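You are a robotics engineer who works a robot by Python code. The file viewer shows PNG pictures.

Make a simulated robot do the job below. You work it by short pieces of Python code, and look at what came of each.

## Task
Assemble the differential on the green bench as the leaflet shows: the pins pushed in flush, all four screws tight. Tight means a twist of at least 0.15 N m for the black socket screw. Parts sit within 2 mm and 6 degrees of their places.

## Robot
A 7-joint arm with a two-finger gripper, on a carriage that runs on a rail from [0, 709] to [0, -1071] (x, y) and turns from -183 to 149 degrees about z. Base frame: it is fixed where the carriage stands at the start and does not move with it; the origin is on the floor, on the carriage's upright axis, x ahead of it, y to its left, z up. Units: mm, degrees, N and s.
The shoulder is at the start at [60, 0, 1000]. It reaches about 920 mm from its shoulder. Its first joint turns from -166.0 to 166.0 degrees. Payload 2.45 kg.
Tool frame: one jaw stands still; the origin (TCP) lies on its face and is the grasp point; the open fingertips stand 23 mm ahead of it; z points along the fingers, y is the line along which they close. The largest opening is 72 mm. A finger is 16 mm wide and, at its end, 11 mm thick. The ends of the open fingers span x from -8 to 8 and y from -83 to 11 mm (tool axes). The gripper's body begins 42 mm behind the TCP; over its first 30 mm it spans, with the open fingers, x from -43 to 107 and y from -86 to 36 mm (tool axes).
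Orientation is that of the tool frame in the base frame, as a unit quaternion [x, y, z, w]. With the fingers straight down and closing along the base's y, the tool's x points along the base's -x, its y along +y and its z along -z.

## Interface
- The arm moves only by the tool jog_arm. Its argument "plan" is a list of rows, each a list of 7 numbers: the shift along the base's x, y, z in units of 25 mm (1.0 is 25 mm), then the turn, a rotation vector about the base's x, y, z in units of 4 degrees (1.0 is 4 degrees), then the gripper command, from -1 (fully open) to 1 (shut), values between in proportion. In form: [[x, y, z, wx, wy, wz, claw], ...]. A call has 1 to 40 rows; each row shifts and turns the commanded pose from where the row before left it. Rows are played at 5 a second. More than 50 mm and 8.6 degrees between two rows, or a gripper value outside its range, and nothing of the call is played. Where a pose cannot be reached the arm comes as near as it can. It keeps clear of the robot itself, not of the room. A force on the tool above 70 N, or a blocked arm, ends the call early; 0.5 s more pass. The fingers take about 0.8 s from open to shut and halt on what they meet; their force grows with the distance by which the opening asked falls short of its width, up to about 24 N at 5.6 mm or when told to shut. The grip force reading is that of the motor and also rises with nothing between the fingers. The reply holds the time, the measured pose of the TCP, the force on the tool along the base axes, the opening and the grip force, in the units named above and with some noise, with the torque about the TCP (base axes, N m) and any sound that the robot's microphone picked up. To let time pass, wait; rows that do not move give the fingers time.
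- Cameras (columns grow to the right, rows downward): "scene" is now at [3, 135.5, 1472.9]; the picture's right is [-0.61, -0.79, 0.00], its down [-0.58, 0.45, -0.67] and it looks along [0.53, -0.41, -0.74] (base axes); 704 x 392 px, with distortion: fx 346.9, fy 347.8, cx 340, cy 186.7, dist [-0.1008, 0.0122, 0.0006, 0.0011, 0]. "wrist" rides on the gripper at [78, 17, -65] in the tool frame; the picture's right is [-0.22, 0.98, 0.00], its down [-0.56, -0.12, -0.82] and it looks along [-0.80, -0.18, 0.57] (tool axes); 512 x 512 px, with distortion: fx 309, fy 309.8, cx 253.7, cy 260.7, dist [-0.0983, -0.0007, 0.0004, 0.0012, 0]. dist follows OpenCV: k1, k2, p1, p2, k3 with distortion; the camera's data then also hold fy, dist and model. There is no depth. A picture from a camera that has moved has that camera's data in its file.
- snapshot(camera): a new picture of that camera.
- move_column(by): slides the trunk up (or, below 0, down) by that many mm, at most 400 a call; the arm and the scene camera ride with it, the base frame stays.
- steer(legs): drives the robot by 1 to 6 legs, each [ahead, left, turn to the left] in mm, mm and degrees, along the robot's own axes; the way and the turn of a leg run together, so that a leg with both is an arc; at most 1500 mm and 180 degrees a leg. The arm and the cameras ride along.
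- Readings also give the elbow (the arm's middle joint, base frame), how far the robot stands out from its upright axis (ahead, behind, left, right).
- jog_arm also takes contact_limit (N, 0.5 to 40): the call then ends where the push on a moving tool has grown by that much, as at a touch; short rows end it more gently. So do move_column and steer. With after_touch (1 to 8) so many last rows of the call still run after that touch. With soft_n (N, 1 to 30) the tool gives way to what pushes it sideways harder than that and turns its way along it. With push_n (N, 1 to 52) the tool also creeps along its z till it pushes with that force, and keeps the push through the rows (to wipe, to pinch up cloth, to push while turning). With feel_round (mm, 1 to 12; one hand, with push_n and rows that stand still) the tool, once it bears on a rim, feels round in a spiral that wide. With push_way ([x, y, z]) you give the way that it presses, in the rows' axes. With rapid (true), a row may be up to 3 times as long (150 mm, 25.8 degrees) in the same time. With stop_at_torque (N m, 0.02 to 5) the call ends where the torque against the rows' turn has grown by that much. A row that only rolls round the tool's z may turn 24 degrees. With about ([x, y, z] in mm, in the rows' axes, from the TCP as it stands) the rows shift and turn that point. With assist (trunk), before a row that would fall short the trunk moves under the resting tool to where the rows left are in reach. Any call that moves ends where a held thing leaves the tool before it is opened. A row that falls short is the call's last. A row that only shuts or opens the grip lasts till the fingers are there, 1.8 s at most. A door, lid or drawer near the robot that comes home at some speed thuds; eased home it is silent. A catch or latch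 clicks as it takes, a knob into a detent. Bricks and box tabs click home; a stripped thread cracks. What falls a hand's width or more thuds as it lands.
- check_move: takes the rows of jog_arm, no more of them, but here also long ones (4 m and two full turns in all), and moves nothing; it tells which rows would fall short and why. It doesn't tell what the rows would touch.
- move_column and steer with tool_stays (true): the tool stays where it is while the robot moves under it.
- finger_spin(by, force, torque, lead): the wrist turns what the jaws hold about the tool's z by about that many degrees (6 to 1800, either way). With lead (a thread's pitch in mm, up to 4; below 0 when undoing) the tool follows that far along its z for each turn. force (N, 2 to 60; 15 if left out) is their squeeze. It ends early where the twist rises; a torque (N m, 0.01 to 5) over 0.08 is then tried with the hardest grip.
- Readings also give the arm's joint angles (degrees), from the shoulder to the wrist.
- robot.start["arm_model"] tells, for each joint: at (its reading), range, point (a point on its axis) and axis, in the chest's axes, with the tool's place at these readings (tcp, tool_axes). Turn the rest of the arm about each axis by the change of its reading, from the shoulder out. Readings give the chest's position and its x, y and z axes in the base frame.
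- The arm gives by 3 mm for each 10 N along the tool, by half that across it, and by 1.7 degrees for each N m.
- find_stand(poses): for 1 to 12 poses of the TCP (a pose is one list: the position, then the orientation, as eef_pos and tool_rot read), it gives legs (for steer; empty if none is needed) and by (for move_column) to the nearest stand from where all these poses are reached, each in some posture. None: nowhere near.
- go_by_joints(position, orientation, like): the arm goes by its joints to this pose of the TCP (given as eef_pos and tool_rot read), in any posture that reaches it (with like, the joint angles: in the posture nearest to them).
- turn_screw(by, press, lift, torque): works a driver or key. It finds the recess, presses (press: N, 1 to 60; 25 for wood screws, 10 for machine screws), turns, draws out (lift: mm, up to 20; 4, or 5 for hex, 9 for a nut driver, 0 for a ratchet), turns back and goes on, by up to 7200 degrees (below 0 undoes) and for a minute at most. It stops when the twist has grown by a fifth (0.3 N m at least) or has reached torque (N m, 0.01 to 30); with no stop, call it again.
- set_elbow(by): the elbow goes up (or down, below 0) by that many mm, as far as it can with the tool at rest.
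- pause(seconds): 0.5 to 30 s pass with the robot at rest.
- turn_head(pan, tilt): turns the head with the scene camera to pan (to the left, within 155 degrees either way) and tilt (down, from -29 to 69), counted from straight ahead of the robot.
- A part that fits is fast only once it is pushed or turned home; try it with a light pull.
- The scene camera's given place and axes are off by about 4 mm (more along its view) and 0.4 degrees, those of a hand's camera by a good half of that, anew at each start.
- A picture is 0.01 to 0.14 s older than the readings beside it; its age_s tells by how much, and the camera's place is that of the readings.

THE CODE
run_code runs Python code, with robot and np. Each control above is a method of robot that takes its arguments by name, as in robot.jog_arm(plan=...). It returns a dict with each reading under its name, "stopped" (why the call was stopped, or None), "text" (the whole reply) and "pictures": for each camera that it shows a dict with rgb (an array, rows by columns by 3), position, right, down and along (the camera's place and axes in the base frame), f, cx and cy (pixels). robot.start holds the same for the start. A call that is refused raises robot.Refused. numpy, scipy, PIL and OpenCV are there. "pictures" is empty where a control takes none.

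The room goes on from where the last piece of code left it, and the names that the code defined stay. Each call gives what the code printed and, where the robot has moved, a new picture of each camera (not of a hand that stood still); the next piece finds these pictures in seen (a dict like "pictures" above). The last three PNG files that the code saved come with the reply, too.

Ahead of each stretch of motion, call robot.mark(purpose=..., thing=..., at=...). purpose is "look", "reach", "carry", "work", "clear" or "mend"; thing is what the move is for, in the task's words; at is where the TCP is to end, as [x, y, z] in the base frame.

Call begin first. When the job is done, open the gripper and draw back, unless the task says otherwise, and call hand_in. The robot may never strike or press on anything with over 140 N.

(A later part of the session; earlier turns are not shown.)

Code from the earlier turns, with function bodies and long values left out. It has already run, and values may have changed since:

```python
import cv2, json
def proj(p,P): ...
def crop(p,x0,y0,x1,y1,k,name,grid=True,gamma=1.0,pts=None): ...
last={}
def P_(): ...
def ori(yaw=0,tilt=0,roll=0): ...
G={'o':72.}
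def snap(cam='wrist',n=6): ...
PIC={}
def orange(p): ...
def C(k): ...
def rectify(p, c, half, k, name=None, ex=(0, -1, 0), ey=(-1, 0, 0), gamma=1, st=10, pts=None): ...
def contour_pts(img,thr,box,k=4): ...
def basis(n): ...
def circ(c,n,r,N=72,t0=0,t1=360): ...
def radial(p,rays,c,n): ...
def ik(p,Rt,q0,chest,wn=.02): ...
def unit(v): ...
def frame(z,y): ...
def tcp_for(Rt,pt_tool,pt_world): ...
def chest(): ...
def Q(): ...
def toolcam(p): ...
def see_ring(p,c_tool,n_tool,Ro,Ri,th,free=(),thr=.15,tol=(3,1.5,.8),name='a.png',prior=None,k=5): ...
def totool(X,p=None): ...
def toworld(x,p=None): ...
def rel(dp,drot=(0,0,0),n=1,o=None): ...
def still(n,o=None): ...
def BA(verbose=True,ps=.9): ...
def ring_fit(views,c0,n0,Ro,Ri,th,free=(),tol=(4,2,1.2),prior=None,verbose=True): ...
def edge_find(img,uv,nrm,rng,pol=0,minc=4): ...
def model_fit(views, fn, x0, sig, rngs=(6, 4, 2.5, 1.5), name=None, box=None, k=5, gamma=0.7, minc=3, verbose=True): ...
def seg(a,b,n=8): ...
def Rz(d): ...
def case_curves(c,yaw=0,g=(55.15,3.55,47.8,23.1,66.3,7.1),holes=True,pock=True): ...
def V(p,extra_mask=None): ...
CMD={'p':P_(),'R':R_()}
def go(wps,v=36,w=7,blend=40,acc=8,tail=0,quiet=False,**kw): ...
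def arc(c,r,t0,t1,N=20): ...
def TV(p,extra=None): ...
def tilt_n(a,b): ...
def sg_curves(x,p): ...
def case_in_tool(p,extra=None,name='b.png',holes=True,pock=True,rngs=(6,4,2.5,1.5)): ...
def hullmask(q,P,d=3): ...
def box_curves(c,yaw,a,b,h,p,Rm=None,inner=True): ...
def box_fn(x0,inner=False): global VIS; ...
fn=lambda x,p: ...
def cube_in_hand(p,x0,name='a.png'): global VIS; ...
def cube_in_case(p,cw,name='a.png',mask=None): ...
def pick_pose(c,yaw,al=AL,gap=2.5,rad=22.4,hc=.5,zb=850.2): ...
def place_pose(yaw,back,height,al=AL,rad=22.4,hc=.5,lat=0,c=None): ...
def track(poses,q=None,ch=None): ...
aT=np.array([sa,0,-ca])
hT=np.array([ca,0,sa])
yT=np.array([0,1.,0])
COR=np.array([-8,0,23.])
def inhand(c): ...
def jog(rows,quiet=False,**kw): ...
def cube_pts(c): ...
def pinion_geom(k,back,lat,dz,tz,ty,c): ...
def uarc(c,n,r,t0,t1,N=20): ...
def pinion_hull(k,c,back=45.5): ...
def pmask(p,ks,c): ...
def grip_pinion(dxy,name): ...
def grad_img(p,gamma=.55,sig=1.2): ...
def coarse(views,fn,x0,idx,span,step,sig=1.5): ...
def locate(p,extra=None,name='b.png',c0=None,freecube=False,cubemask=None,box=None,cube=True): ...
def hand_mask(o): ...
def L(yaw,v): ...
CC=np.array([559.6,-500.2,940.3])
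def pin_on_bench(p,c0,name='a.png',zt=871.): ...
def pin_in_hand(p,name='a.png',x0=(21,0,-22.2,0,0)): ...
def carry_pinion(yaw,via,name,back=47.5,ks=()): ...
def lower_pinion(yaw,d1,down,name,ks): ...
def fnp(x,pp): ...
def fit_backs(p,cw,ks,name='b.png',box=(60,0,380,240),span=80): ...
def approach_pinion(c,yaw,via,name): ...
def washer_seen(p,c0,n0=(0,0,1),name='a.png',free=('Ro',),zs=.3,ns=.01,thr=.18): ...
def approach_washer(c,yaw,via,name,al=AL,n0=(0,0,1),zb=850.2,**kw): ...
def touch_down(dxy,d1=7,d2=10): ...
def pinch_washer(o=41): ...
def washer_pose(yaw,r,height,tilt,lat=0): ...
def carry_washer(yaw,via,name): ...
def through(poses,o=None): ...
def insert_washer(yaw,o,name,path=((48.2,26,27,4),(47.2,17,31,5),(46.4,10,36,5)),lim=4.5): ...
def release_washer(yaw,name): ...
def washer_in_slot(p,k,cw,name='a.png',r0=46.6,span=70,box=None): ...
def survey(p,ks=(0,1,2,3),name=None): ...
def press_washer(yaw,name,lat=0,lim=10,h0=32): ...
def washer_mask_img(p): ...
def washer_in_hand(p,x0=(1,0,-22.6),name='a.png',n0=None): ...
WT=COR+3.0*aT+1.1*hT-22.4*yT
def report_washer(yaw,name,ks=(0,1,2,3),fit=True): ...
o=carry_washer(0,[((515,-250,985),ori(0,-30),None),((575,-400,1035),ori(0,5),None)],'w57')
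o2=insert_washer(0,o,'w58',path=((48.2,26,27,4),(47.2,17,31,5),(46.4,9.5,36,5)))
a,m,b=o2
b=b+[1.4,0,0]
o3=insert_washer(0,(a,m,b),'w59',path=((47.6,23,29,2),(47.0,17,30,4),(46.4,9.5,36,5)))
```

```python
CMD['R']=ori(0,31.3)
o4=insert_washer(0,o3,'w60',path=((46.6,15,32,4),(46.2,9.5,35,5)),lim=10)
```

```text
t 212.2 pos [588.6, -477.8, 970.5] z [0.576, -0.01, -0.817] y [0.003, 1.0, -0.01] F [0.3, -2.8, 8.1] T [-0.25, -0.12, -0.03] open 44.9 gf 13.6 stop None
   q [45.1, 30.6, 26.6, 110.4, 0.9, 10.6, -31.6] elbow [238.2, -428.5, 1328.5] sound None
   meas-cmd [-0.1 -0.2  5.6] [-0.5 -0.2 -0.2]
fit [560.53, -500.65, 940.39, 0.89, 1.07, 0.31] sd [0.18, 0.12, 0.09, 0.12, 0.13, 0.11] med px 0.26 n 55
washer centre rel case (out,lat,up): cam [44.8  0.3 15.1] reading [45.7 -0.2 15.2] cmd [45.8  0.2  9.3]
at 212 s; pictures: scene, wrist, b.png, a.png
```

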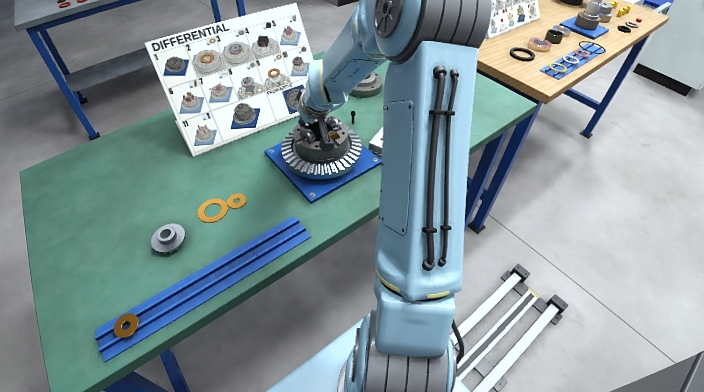

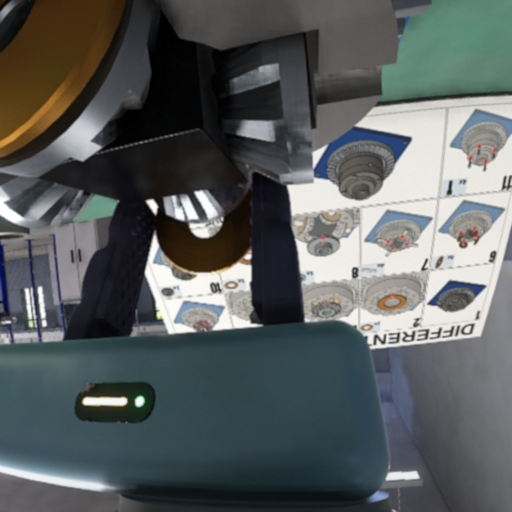

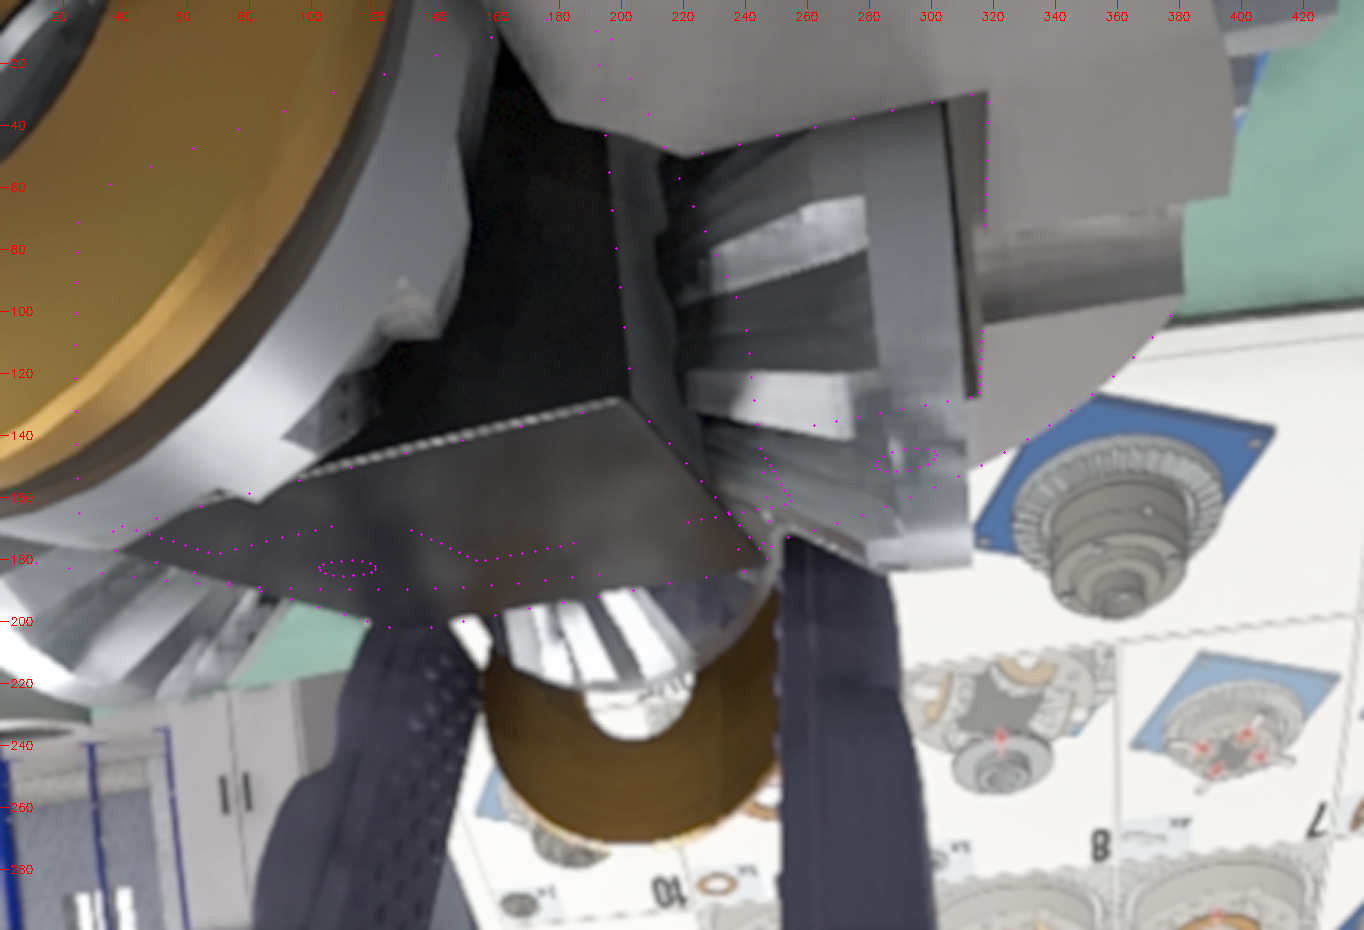

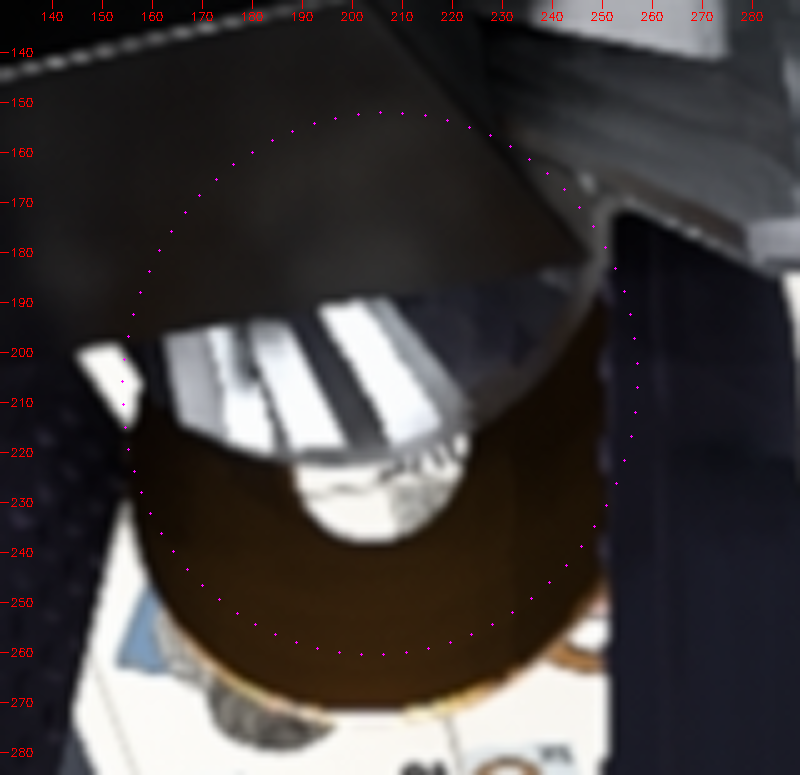

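```python
for k,cw in [('w58',[559.56,-500.95,939.53]),('w59',[558.83,-500.13,940.56]),('w60',[560.53,-500.65,940.39])]:
    p=PIC[k];cw=np.array(cw);q=V(p)
    def fn(x,pp):
        b,n=pinion_geom(0,x[0],x[1],x[2],x[3],0,cw);return [(uarc(b,n,22.55,-75,75,40),0),(uarc(b,n,7.7,-60,60,14),0)]
    x=coarse([q],fn,[46.5,0,20.5,-.05],[1,2],(2,3),.3,sig=1)
    x=model_fit([q],fn,x,[2,1,2,.05],rngs=(3,2,1.5),name='a.png',k=7,gamma=.5)
    def fp(x,pp):
        b,n=pinion_geom(0,x[0],x[1],x[2],0,0,cw);return [(uarc(b,n,22.55,-55,60,40),0)]
    x=model_fit([q],fp,[43.5,0,-.5],[2,.5,.5],rngs=(3,2,1.5),name='b.png',k=7,gamma=.5)
p=PIC['w54'];fit_backs(p,np.array([559.15,-501.34,939.87]),[2],name=None,span=70)
p=PIC['w60'];fit_backs(p,np.array([560.53,-500.65,940.39]),[1],name=None,span=80);
```

```text
fit [48.06, -0.15, 21.77, -0.06] sd [0.8, 0.3, 0.13, 0.04] med px 0.38 n 45
fit [44.5, -0.07, 0.26] sd [0.98, 0.32, 0.26] med px 0.35 n 37
fit [47.32, -0.09, 21.57, -0.04] sd [0.86, 0.32, 0.14, 0.04] med px 0.46 n 46
fit [44.52, -0.11, 0.27] sd [0.99, 0.32, 0.25] med px 0.3 n 40
fit [45.67, -1.57, 21.03, -0.05] sd [0.89, 0.31, 0.08, 0.04] med px 0.6 n 47
fit [44.36, 0.14, 0.08] sd [1.15, 0.34, 0.18] med px 0.3 n 32
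2 back 43.8 lat 0.2 dz -0.4 lean 1.8 deg yaw -0.3 deg; top at 43.1, bottom at 44.5
1 back 45.6 lat 0.0 dz -0.3 lean 4.6 deg yaw -1.2 deg; top at 43.8, bottom at 47.4
at 212 s; pictures: a.png, b.png
```

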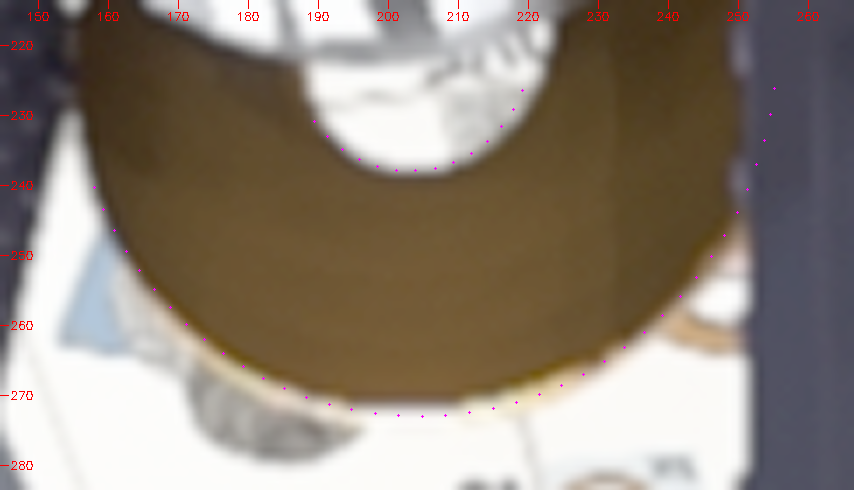

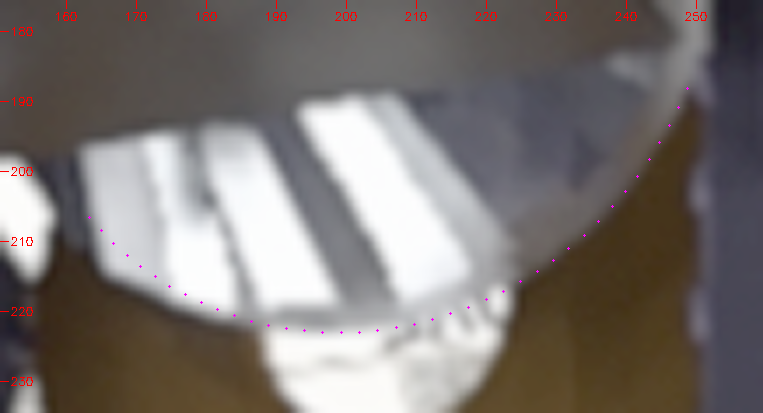

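```python
print(CMD, G, P_(), last['text'])
print(list(PIC.keys())[-10:])
```

```text
{'p': array([ 588.7, -477.6,  964.9]), 'R': Rotation.from_matrix(array([[-0.8,  0. ,  0.6],
                            [ 0. ,  1. ,  0. ],
                            [-0.6,  0. , -0.8]]))} {'o': 41.0} [ 588.6 -477.8  970.5] time: 212.2
eef_pos: [588.6, -477.8, 970.5]
tool_rot: [0.0, 0.953, -0.005, 0.302]
ft_force: [0.3, -2.8, 8.1]
torque: [-0.25, -0.12, -0.03]
opening: 44.9
grasp_force: 13.6
joint angles: [45.1, 30.6, 26.6, 110.4, 0.9, 10.6, -31.6]
elbow: [238.2, -428.5, 1328.5]
joints allow a turn about the tool's z of: [280.0, -200.0]
trunk travel left (down, up): [-481.0, 109.0]
robot x, y, heading: [-1.1, -276.4, 0.0]
stands out: [608.0, 228.0, 1196.0, 1004.0]
chest position: [-0.5, -275.9, 997.2]
chest axes: [[1.0, 0.0, 0.0004], [0.0, 1.0, 0.0], [-0.0004, 0.0, 1.0]]
head pan, tilt: [-37.9, 47.7]
['w51', 'w52', 'w53', 'w54', 'w55', 'w56', 'w57', 'w58', 'w59', 'w60']
at 212 s; pictures: none, as the robot has not moved
```

```python
from PIL import Image
p=snap('wrist');PIC['w61']=p
Image.fromarray(p['rgb'].astype(np.uint8)).resize((1024,1024),Image.BICUBIC).save('a.png')
p=snap('scene');PIC['s61']=p
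Image.fromarray(p['rgb'].astype(np.uint8)).resize((1408,784),Image.BICUBIC).save('b.png')
```

```text
at 212 s; pictures: a.png, b.png
```

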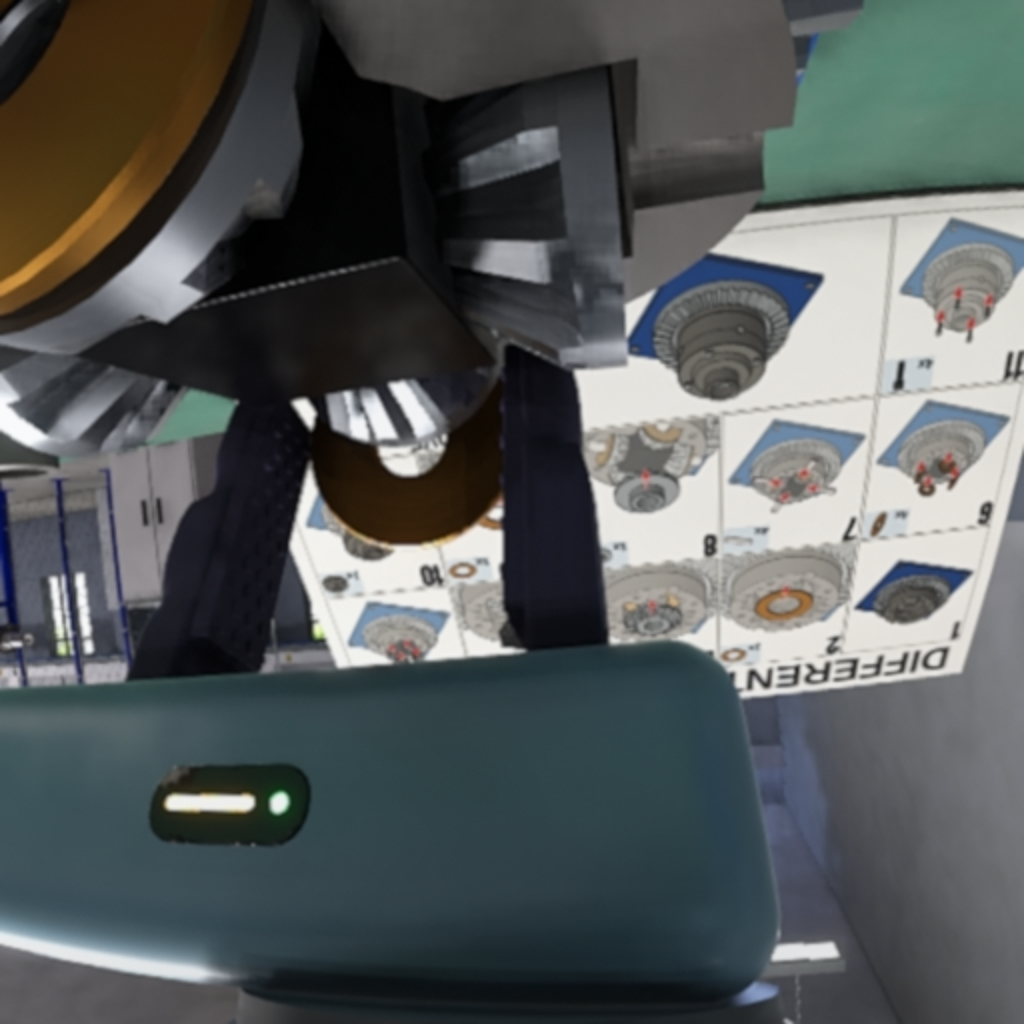

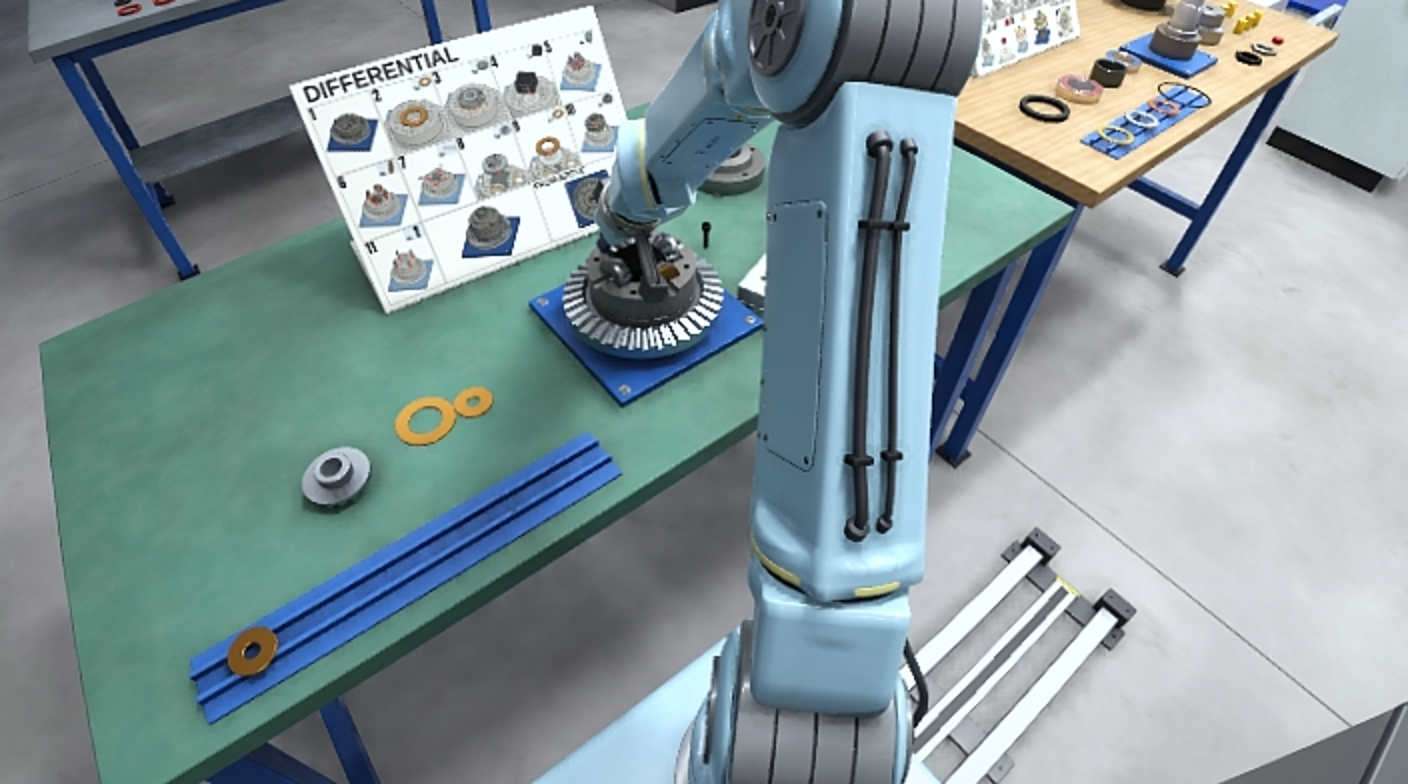

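```python
WT=COR+3*aT-4*hT-22.4*yT
print(toworld(WT)-CC)
robot.mark(purpose='carry',thing='small washer',at=washer_pose(0,46,14,32)[0].tolist())
pw=CMD['p']+CMD['R'].apply(WT)
Rt=ori(0,30)
r=jog(through([(tcp_for(Rt,WT,pw+[0,0,3.2]),Rt,3)])+still(3))
print(toworld(WT)-CC)
p=PIC['w62']=snap();crop(p,130,130,290,285,5,'a.png',gamma=.6)
```

```text
[45.8 -0.1 20.3]
t 213.5 pos [589.0, -478.1, 972.1] z [0.5, -0.001, -0.866] y [-0.001, 1.0, -0.002] F [-0.2, 0.6, 2.6] T [-0.05, -0.02, 0.01] open 44.4 gf 12.8 stop None
   q [41.0, 30.4, 22.1, 107.0, -2.4, 19.5, -31.5] elbow [248.2, -422.4, 1329.8] sound None
   meas-cmd [-0.7 -0.5  2.6] [-0.1 -0.   0.1]
[45.4 -0.3 20.3]
at 214 s; pictures: scene, wrist, a.png
```

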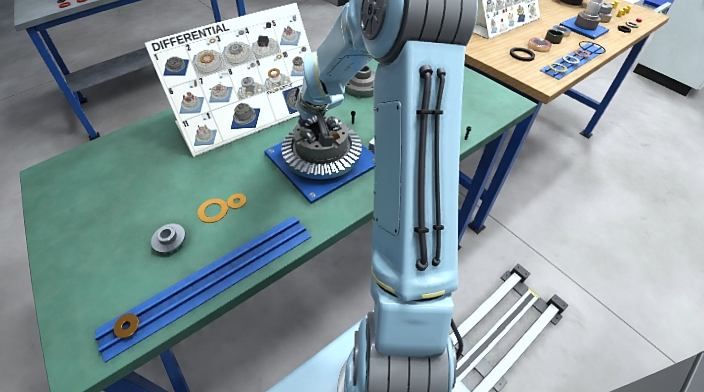

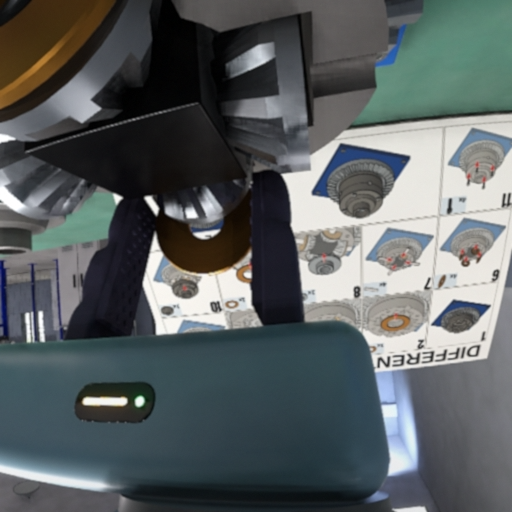

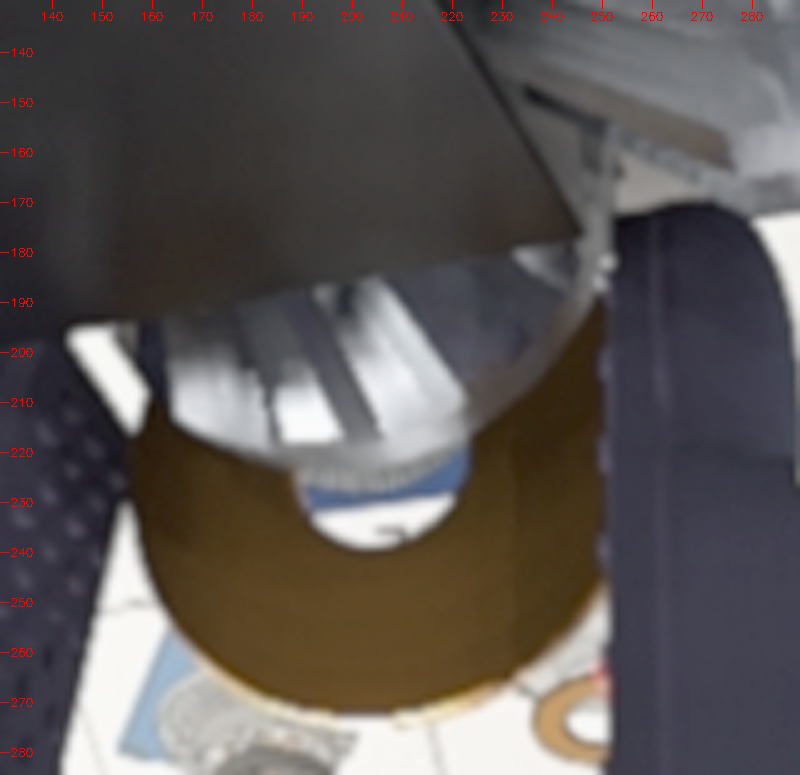

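```python
robot.mark(purpose='work',thing='small washer',at=washer_pose(0,45,14,30)[0].tolist())
keep=CMD['p'].copy(),CMD['R']
r=jog(rel((-3,0,0),n=5)+still(4),push_n=2,push_way=[0,0,-1])
print(r['text'][:600])
print(toworld(WT)-CC)
p=PIC['w63']=snap();crop(p,130,130,290,285,5,'a.png',gamma=.6)
```

```text
t 215.5 pos [586.9, -476.8, 970.2] z [0.5, -0.001, -0.866] y [-0.003, 1.0, -0.003] F [4.8, 0.3, 2.1] T [-0.08, -0.05, 0.13] open 44.4 gf 12.9 stop None
   q [41.4, 30.4, 22.6, 107.6, -2.2, 18.8, -31.7] elbow [249.6, -419.0, 1331.1] sound None
   meas-cmd [0. 0. 0.] [0. 0. 0.]
time: 215.5
eef_pos: [586.9, -476.8, 970.2]
tool_rot: [-0.002, 0.966, -0.001, 0.259]
ft_force: [4.8, 0.3, 2.1]
mean force: [3.28, -0.01, 1.46]
torque: [-0.08, -0.05, 0.13]
opening: 44.4
grasp_force: 12.9
joint angles: [41.4, 30.4, 22.6, 107.6, -2.2, 18.8, -31.7]
elbow: [249.6, -419.0, 1331.1]
joints allow a turn about the tool's z of: [280.0, -190.0]
trunk travel left (down, up): [-481.0, 109.0]
robot x, y, heading: [-1.1, -276.4, 0.0]
stands out: [606.0, 228.0, 1196.0, 1004.0]
chest position: [0.1, -275.8, 997.2]
chest axes: [[1.0, 0.0001, -0.0002], [-0.0001, 1.0, 0.0], [0.0002, 0.0, 1.0]]
he
[43.3  1.  18.4]
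at 216 s; pictures: scene, wrist, a.png
```

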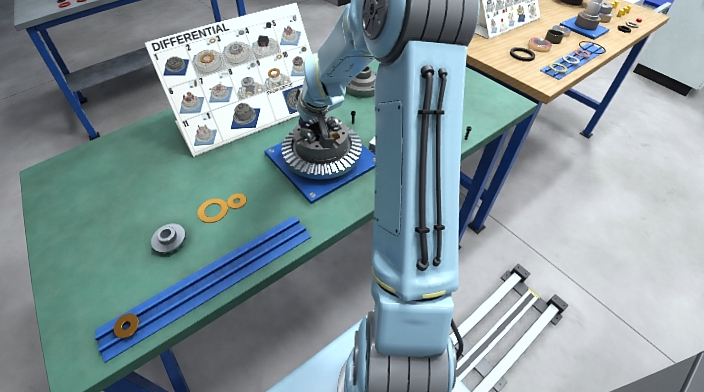

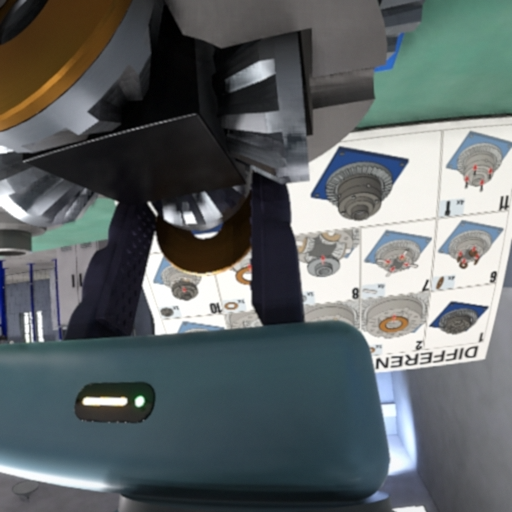

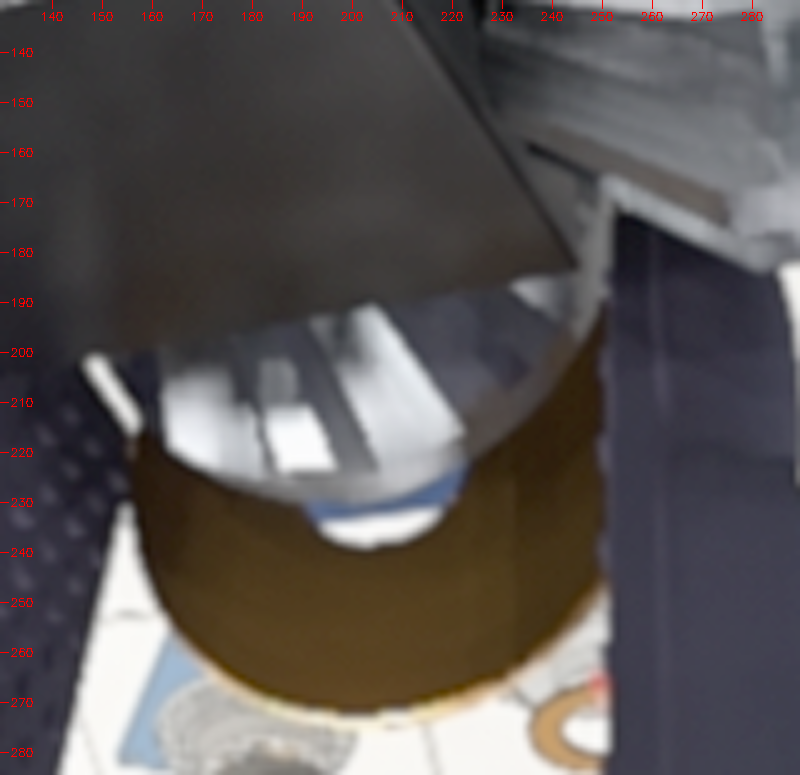

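```python
r=jog(rel((1.5,0,0),n=3)+still(5),push_n=3.5,push_way=[0,0,-1])
print(r.get('mean force'),toworld(WT)-CC, 'lowest finger corner',toworld((8,0,23))-CC)
p=PIC['w64']=snap();crop(p,130,130,290,285,5,'a.png',gamma=.6)
```

```text
t 217.3 pos [587.3, -476.8, 965.7] z [0.5, -0.003, -0.866] y [-0.003, 1.0, -0.005] F [2.4, -0.3, 1.7] T [-0.1, -0.06, 0.05] open 44.4 gf 13.1 stop None
   q [41.0, 30.7, 22.2, 107.7, -2.2, 18.2, -31.4] elbow [246.1, -420.2, 1328.6] sound None
   meas-cmd [0. 0. 0.] [0. 0. 0.]
[1.57, -0.82, 1.15] [43.7  1.  13.9] lowest finger corner [32.3 23.3  1.5]
at 217 s; pictures: scene, wrist, a.png
```

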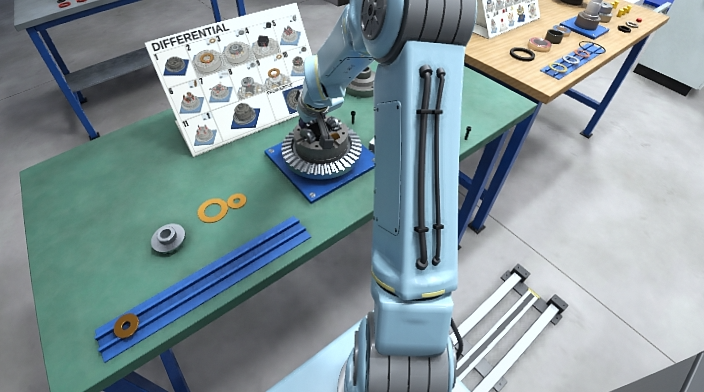

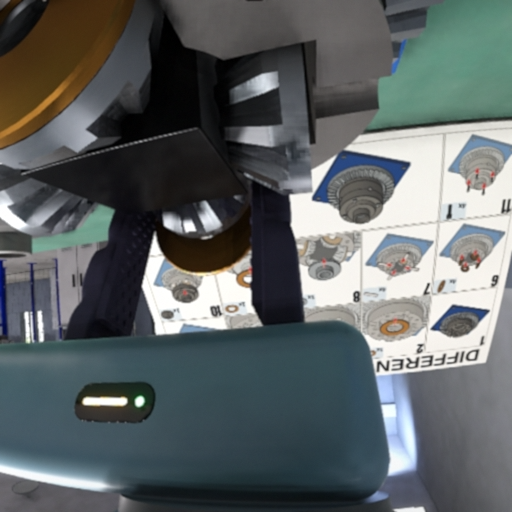

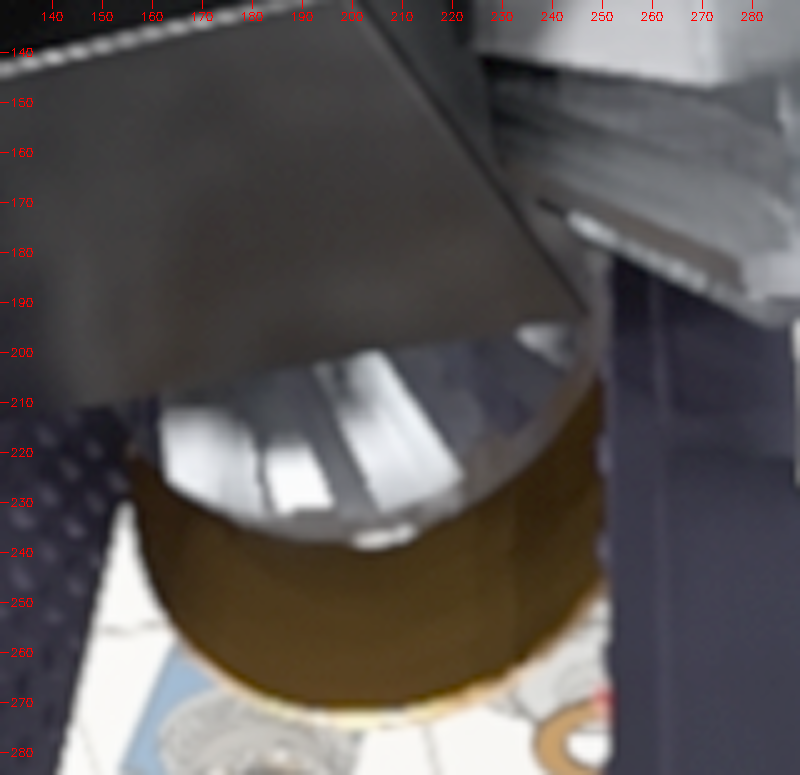

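```python
p=release_washer(0,'w65')
x=survey(p,name='b.png');print(x)
washer_in_slot(p,0,x[:3],name='c.png')
```

```text
t 221.0 pos [599.4, -489.3, 1003.8] z [-0.004, 0.002, -1.0] y [0.01, 1.0, 0.002] F [0.2, -0.3, 0.6] T [0.0, -0.01, 0.05] open 39.4 gf 0.0 stop None
   q [27.2, 37.2, 9.2, 80.3, -27.0, 74.6, -37.4] elbow [307.4, -395.9, 1297.0] sound None
   meas-cmd [-0.2 -0.1  0.5] [ 0.1  0.2 -0.6]
fit [560.97, -498.89, 939.69, -1.71, 0.85, 0.14] sd [0.11, 0.07, 0.16, 0.12, 0.13, 0.27] med px 0.19 n 100
[ 561.  -498.9  939.7   -1.7    0.8    0.1]
washer 0 r 46.4 lat -1.3 height 10.1
at 221 s; pictures: scene, wrist, a.png, b.png, c.png
```

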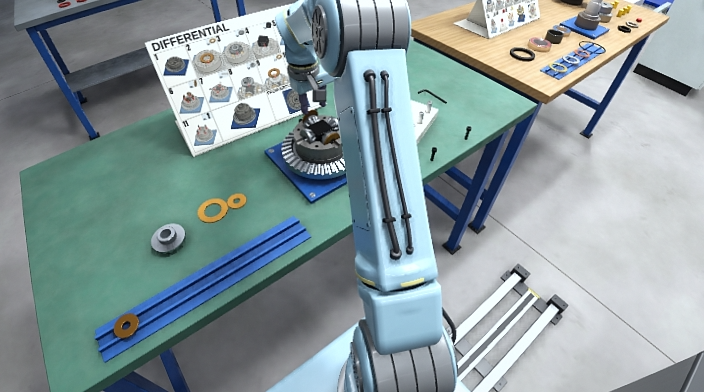

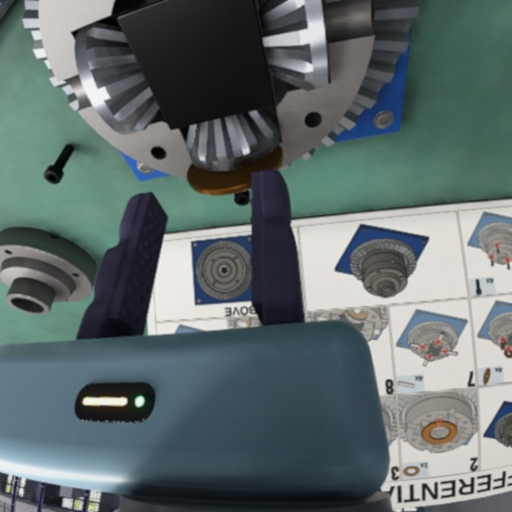

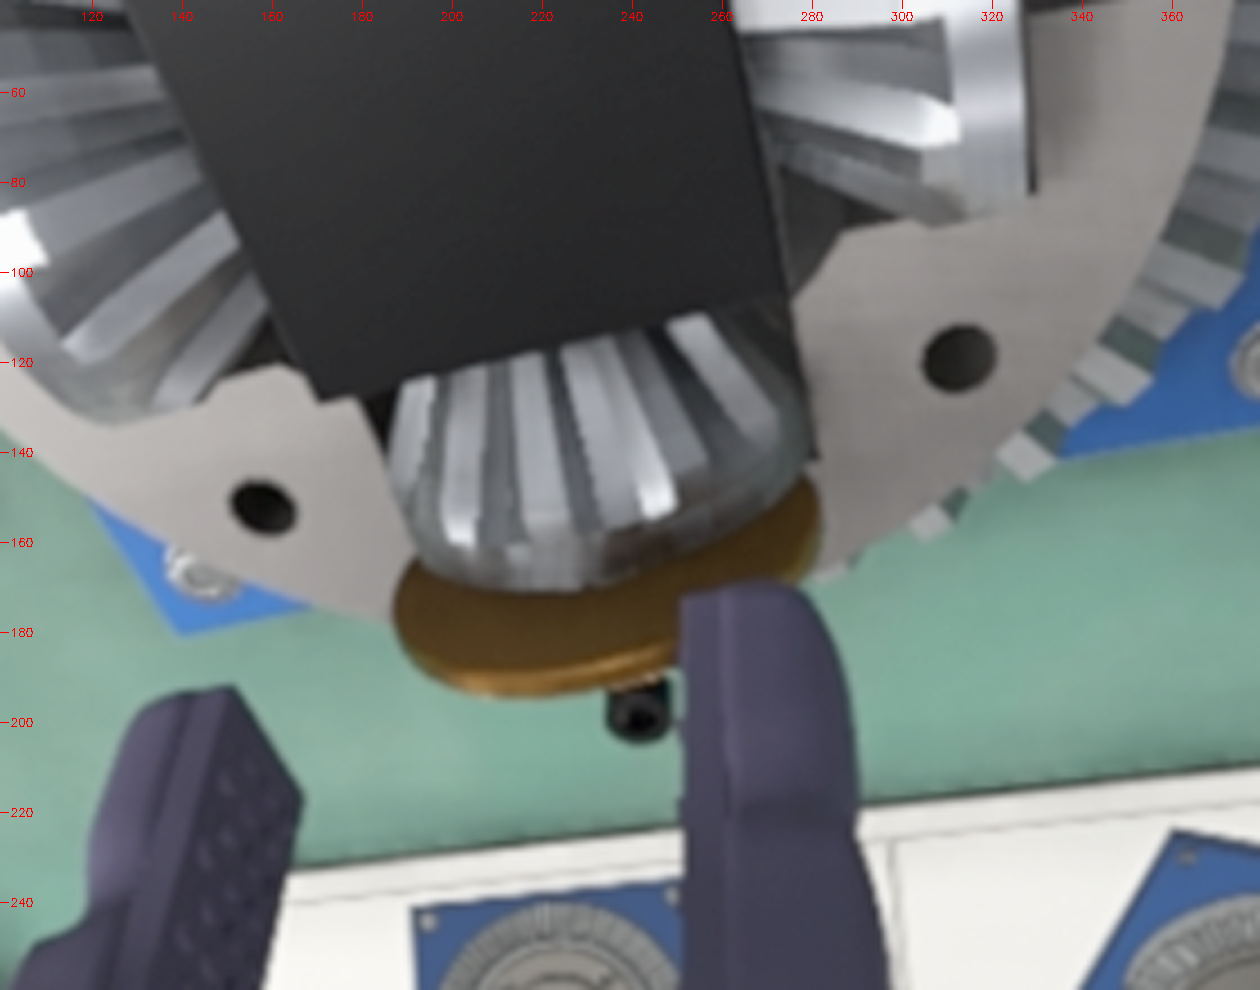

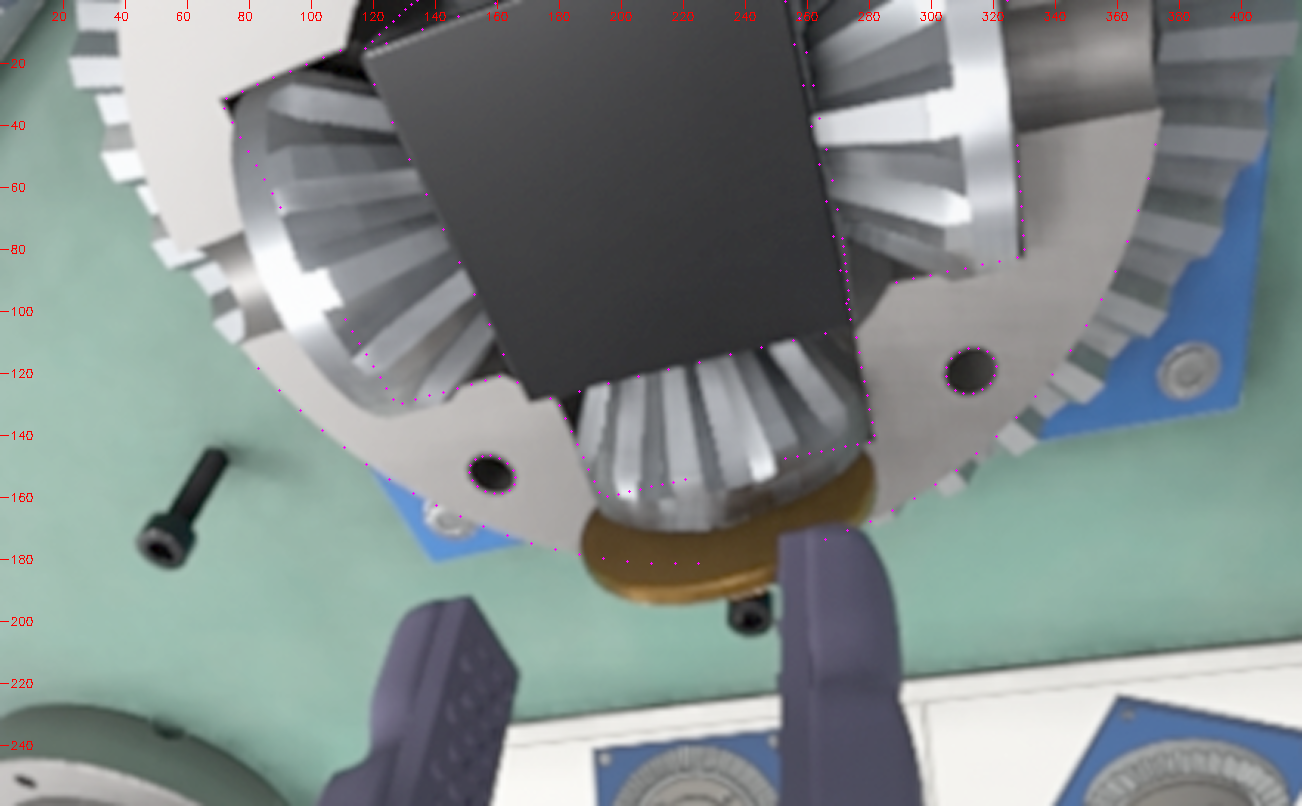

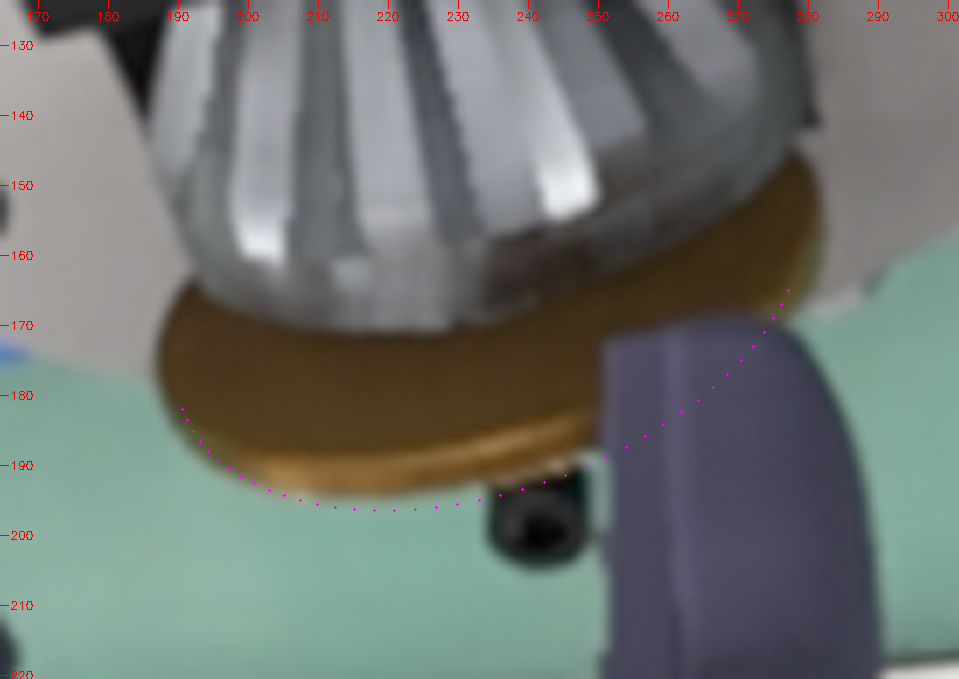

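```python
p=PIC['w65'];q=V(p);cw=x[:3]
def fn(x,pp):
    b,n=pinion_geom(0,x[0],x[1],x[2],x[3],0,cw)
    return [(uarc(b,n,22.5,-60,60,40),0),(uarc(b,n,22.5,60,105,12),0),(uarc(b,n,22.5,-105,-60,12),0)]
for x0 in ([43.5,-1,14.5,.1],[44.5,-1,13,.05]):
    xx=model_fit([q],fn,x0,[1.5,1,1,.05],rngs=(4,3,2,1.5),name='a.png',k=7)
    print(xx,'top r',xx[0]-22.5*xx[3])
o=fit_backs(p,cw,[0,1,3],name='b.png')
```

```text
fit [42.4, 0.34, 16.2, 0.06] sd [0.31, 0.15, 0.42, 0.01] med px 0.23 n 48
[42.4  0.3 16.2  0.1] top r 40.98326648828868
fit [44.32, -0.88, 13.57, 0.05] sd [0.45, 0.22, 0.51, 0.01] med px 0.14 n 43
[44.3 -0.9 13.6  0.1] top r 43.16970985485684
0 back 44.4 lat -0.2 dz -0.2 lean 7.3 deg yaw 0.8 deg; top at 41.6, bottom at 47.3
1 back 44.9 lat -0.0 dz -0.3 lean 2.3 deg yaw -0.6 deg; top at 44.0, bottom at 45.8
3 back 43.3 lat -0.1 dz -0.3 lean 1.8 deg yaw -0.5 deg; top at 42.6, bottom at 44.1
at 221 s; pictures: a.png, b.png
```

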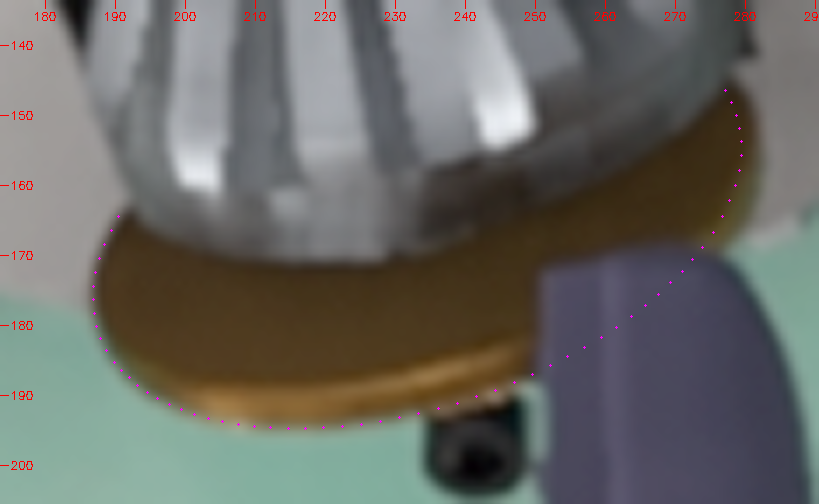

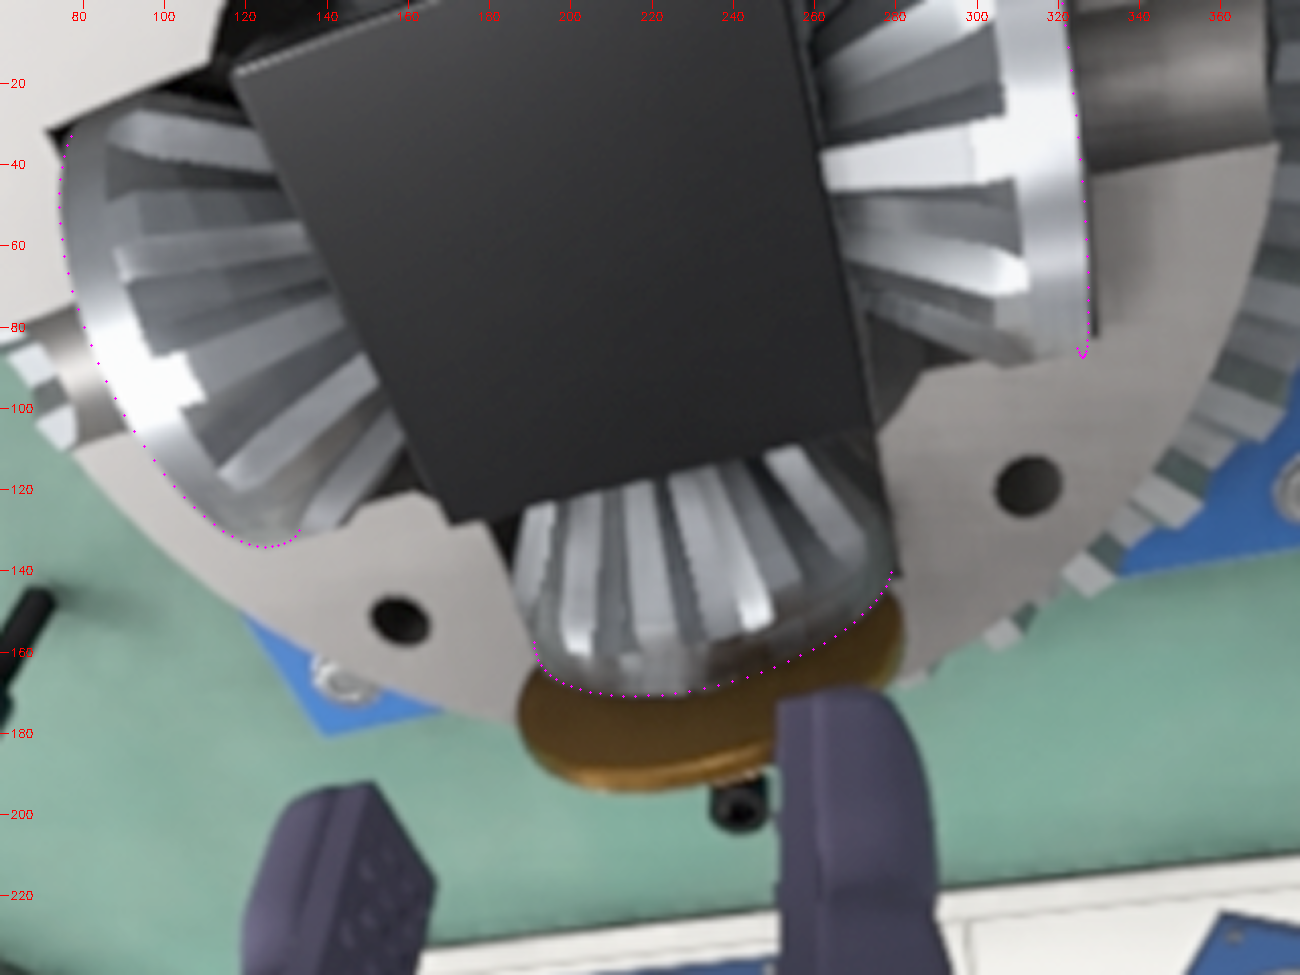

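```python
def press_washer(yaw,name,lat=0,lim=10,h0=32,r0=47,r1=49.5):
    Rt=ori(yaw,0);tp=lambda r,h:CC+L(yaw,(r,lat,h+23))
    robot.mark(purpose='work',thing='small washer',at=tp(r1,22).tolist())
    go([(tp(r0,h0+4),Rt,0)],v=10,acc=5,quiet=True,tail=1)
    n=int(np.ceil((h0-18)/1.5))
    r=jog(through([(tp(r0,h0),Rt,2),(tp(r1,18),Rt,n)]),contact_limit=lim)
    print('tip height',toworld((0,0,23))[2]-CC[2])
    p=PIC[name]=snap();crop(p,130,100,340,280,6,'a.png',gamma=.7);return p
p=press_washer(0,'w66',lat=0,lim=10,h0=38.5,r0=44.5,r1=48.5)
```

```text
t 224.1 pos [604.9, -499.4, 1001.2] z [-0.004, 0.002, -1.0] y [0.008, 1.0, 0.002] F [0.3, -0.2, 2.0] T [-0.06, 0.02, -0.01] open 0.2 gf 17.6 stop stopped in row 7: the force on the tool changed by as much as was asked; the commanded pose now lies on the row's line, as far along as the tool got
   q [27.6, 38.7, 8.9, 78.0, -27.3, 75.5, -38.6] elbow [315.3, -400.9, 1289.0] sound None
   meas-cmd [0.7 0.8 0.1] [ 0.1  0.2 -0.5]
tip height 37.90022999517021
at 224 s; pictures: scene, wrist, a.png
```

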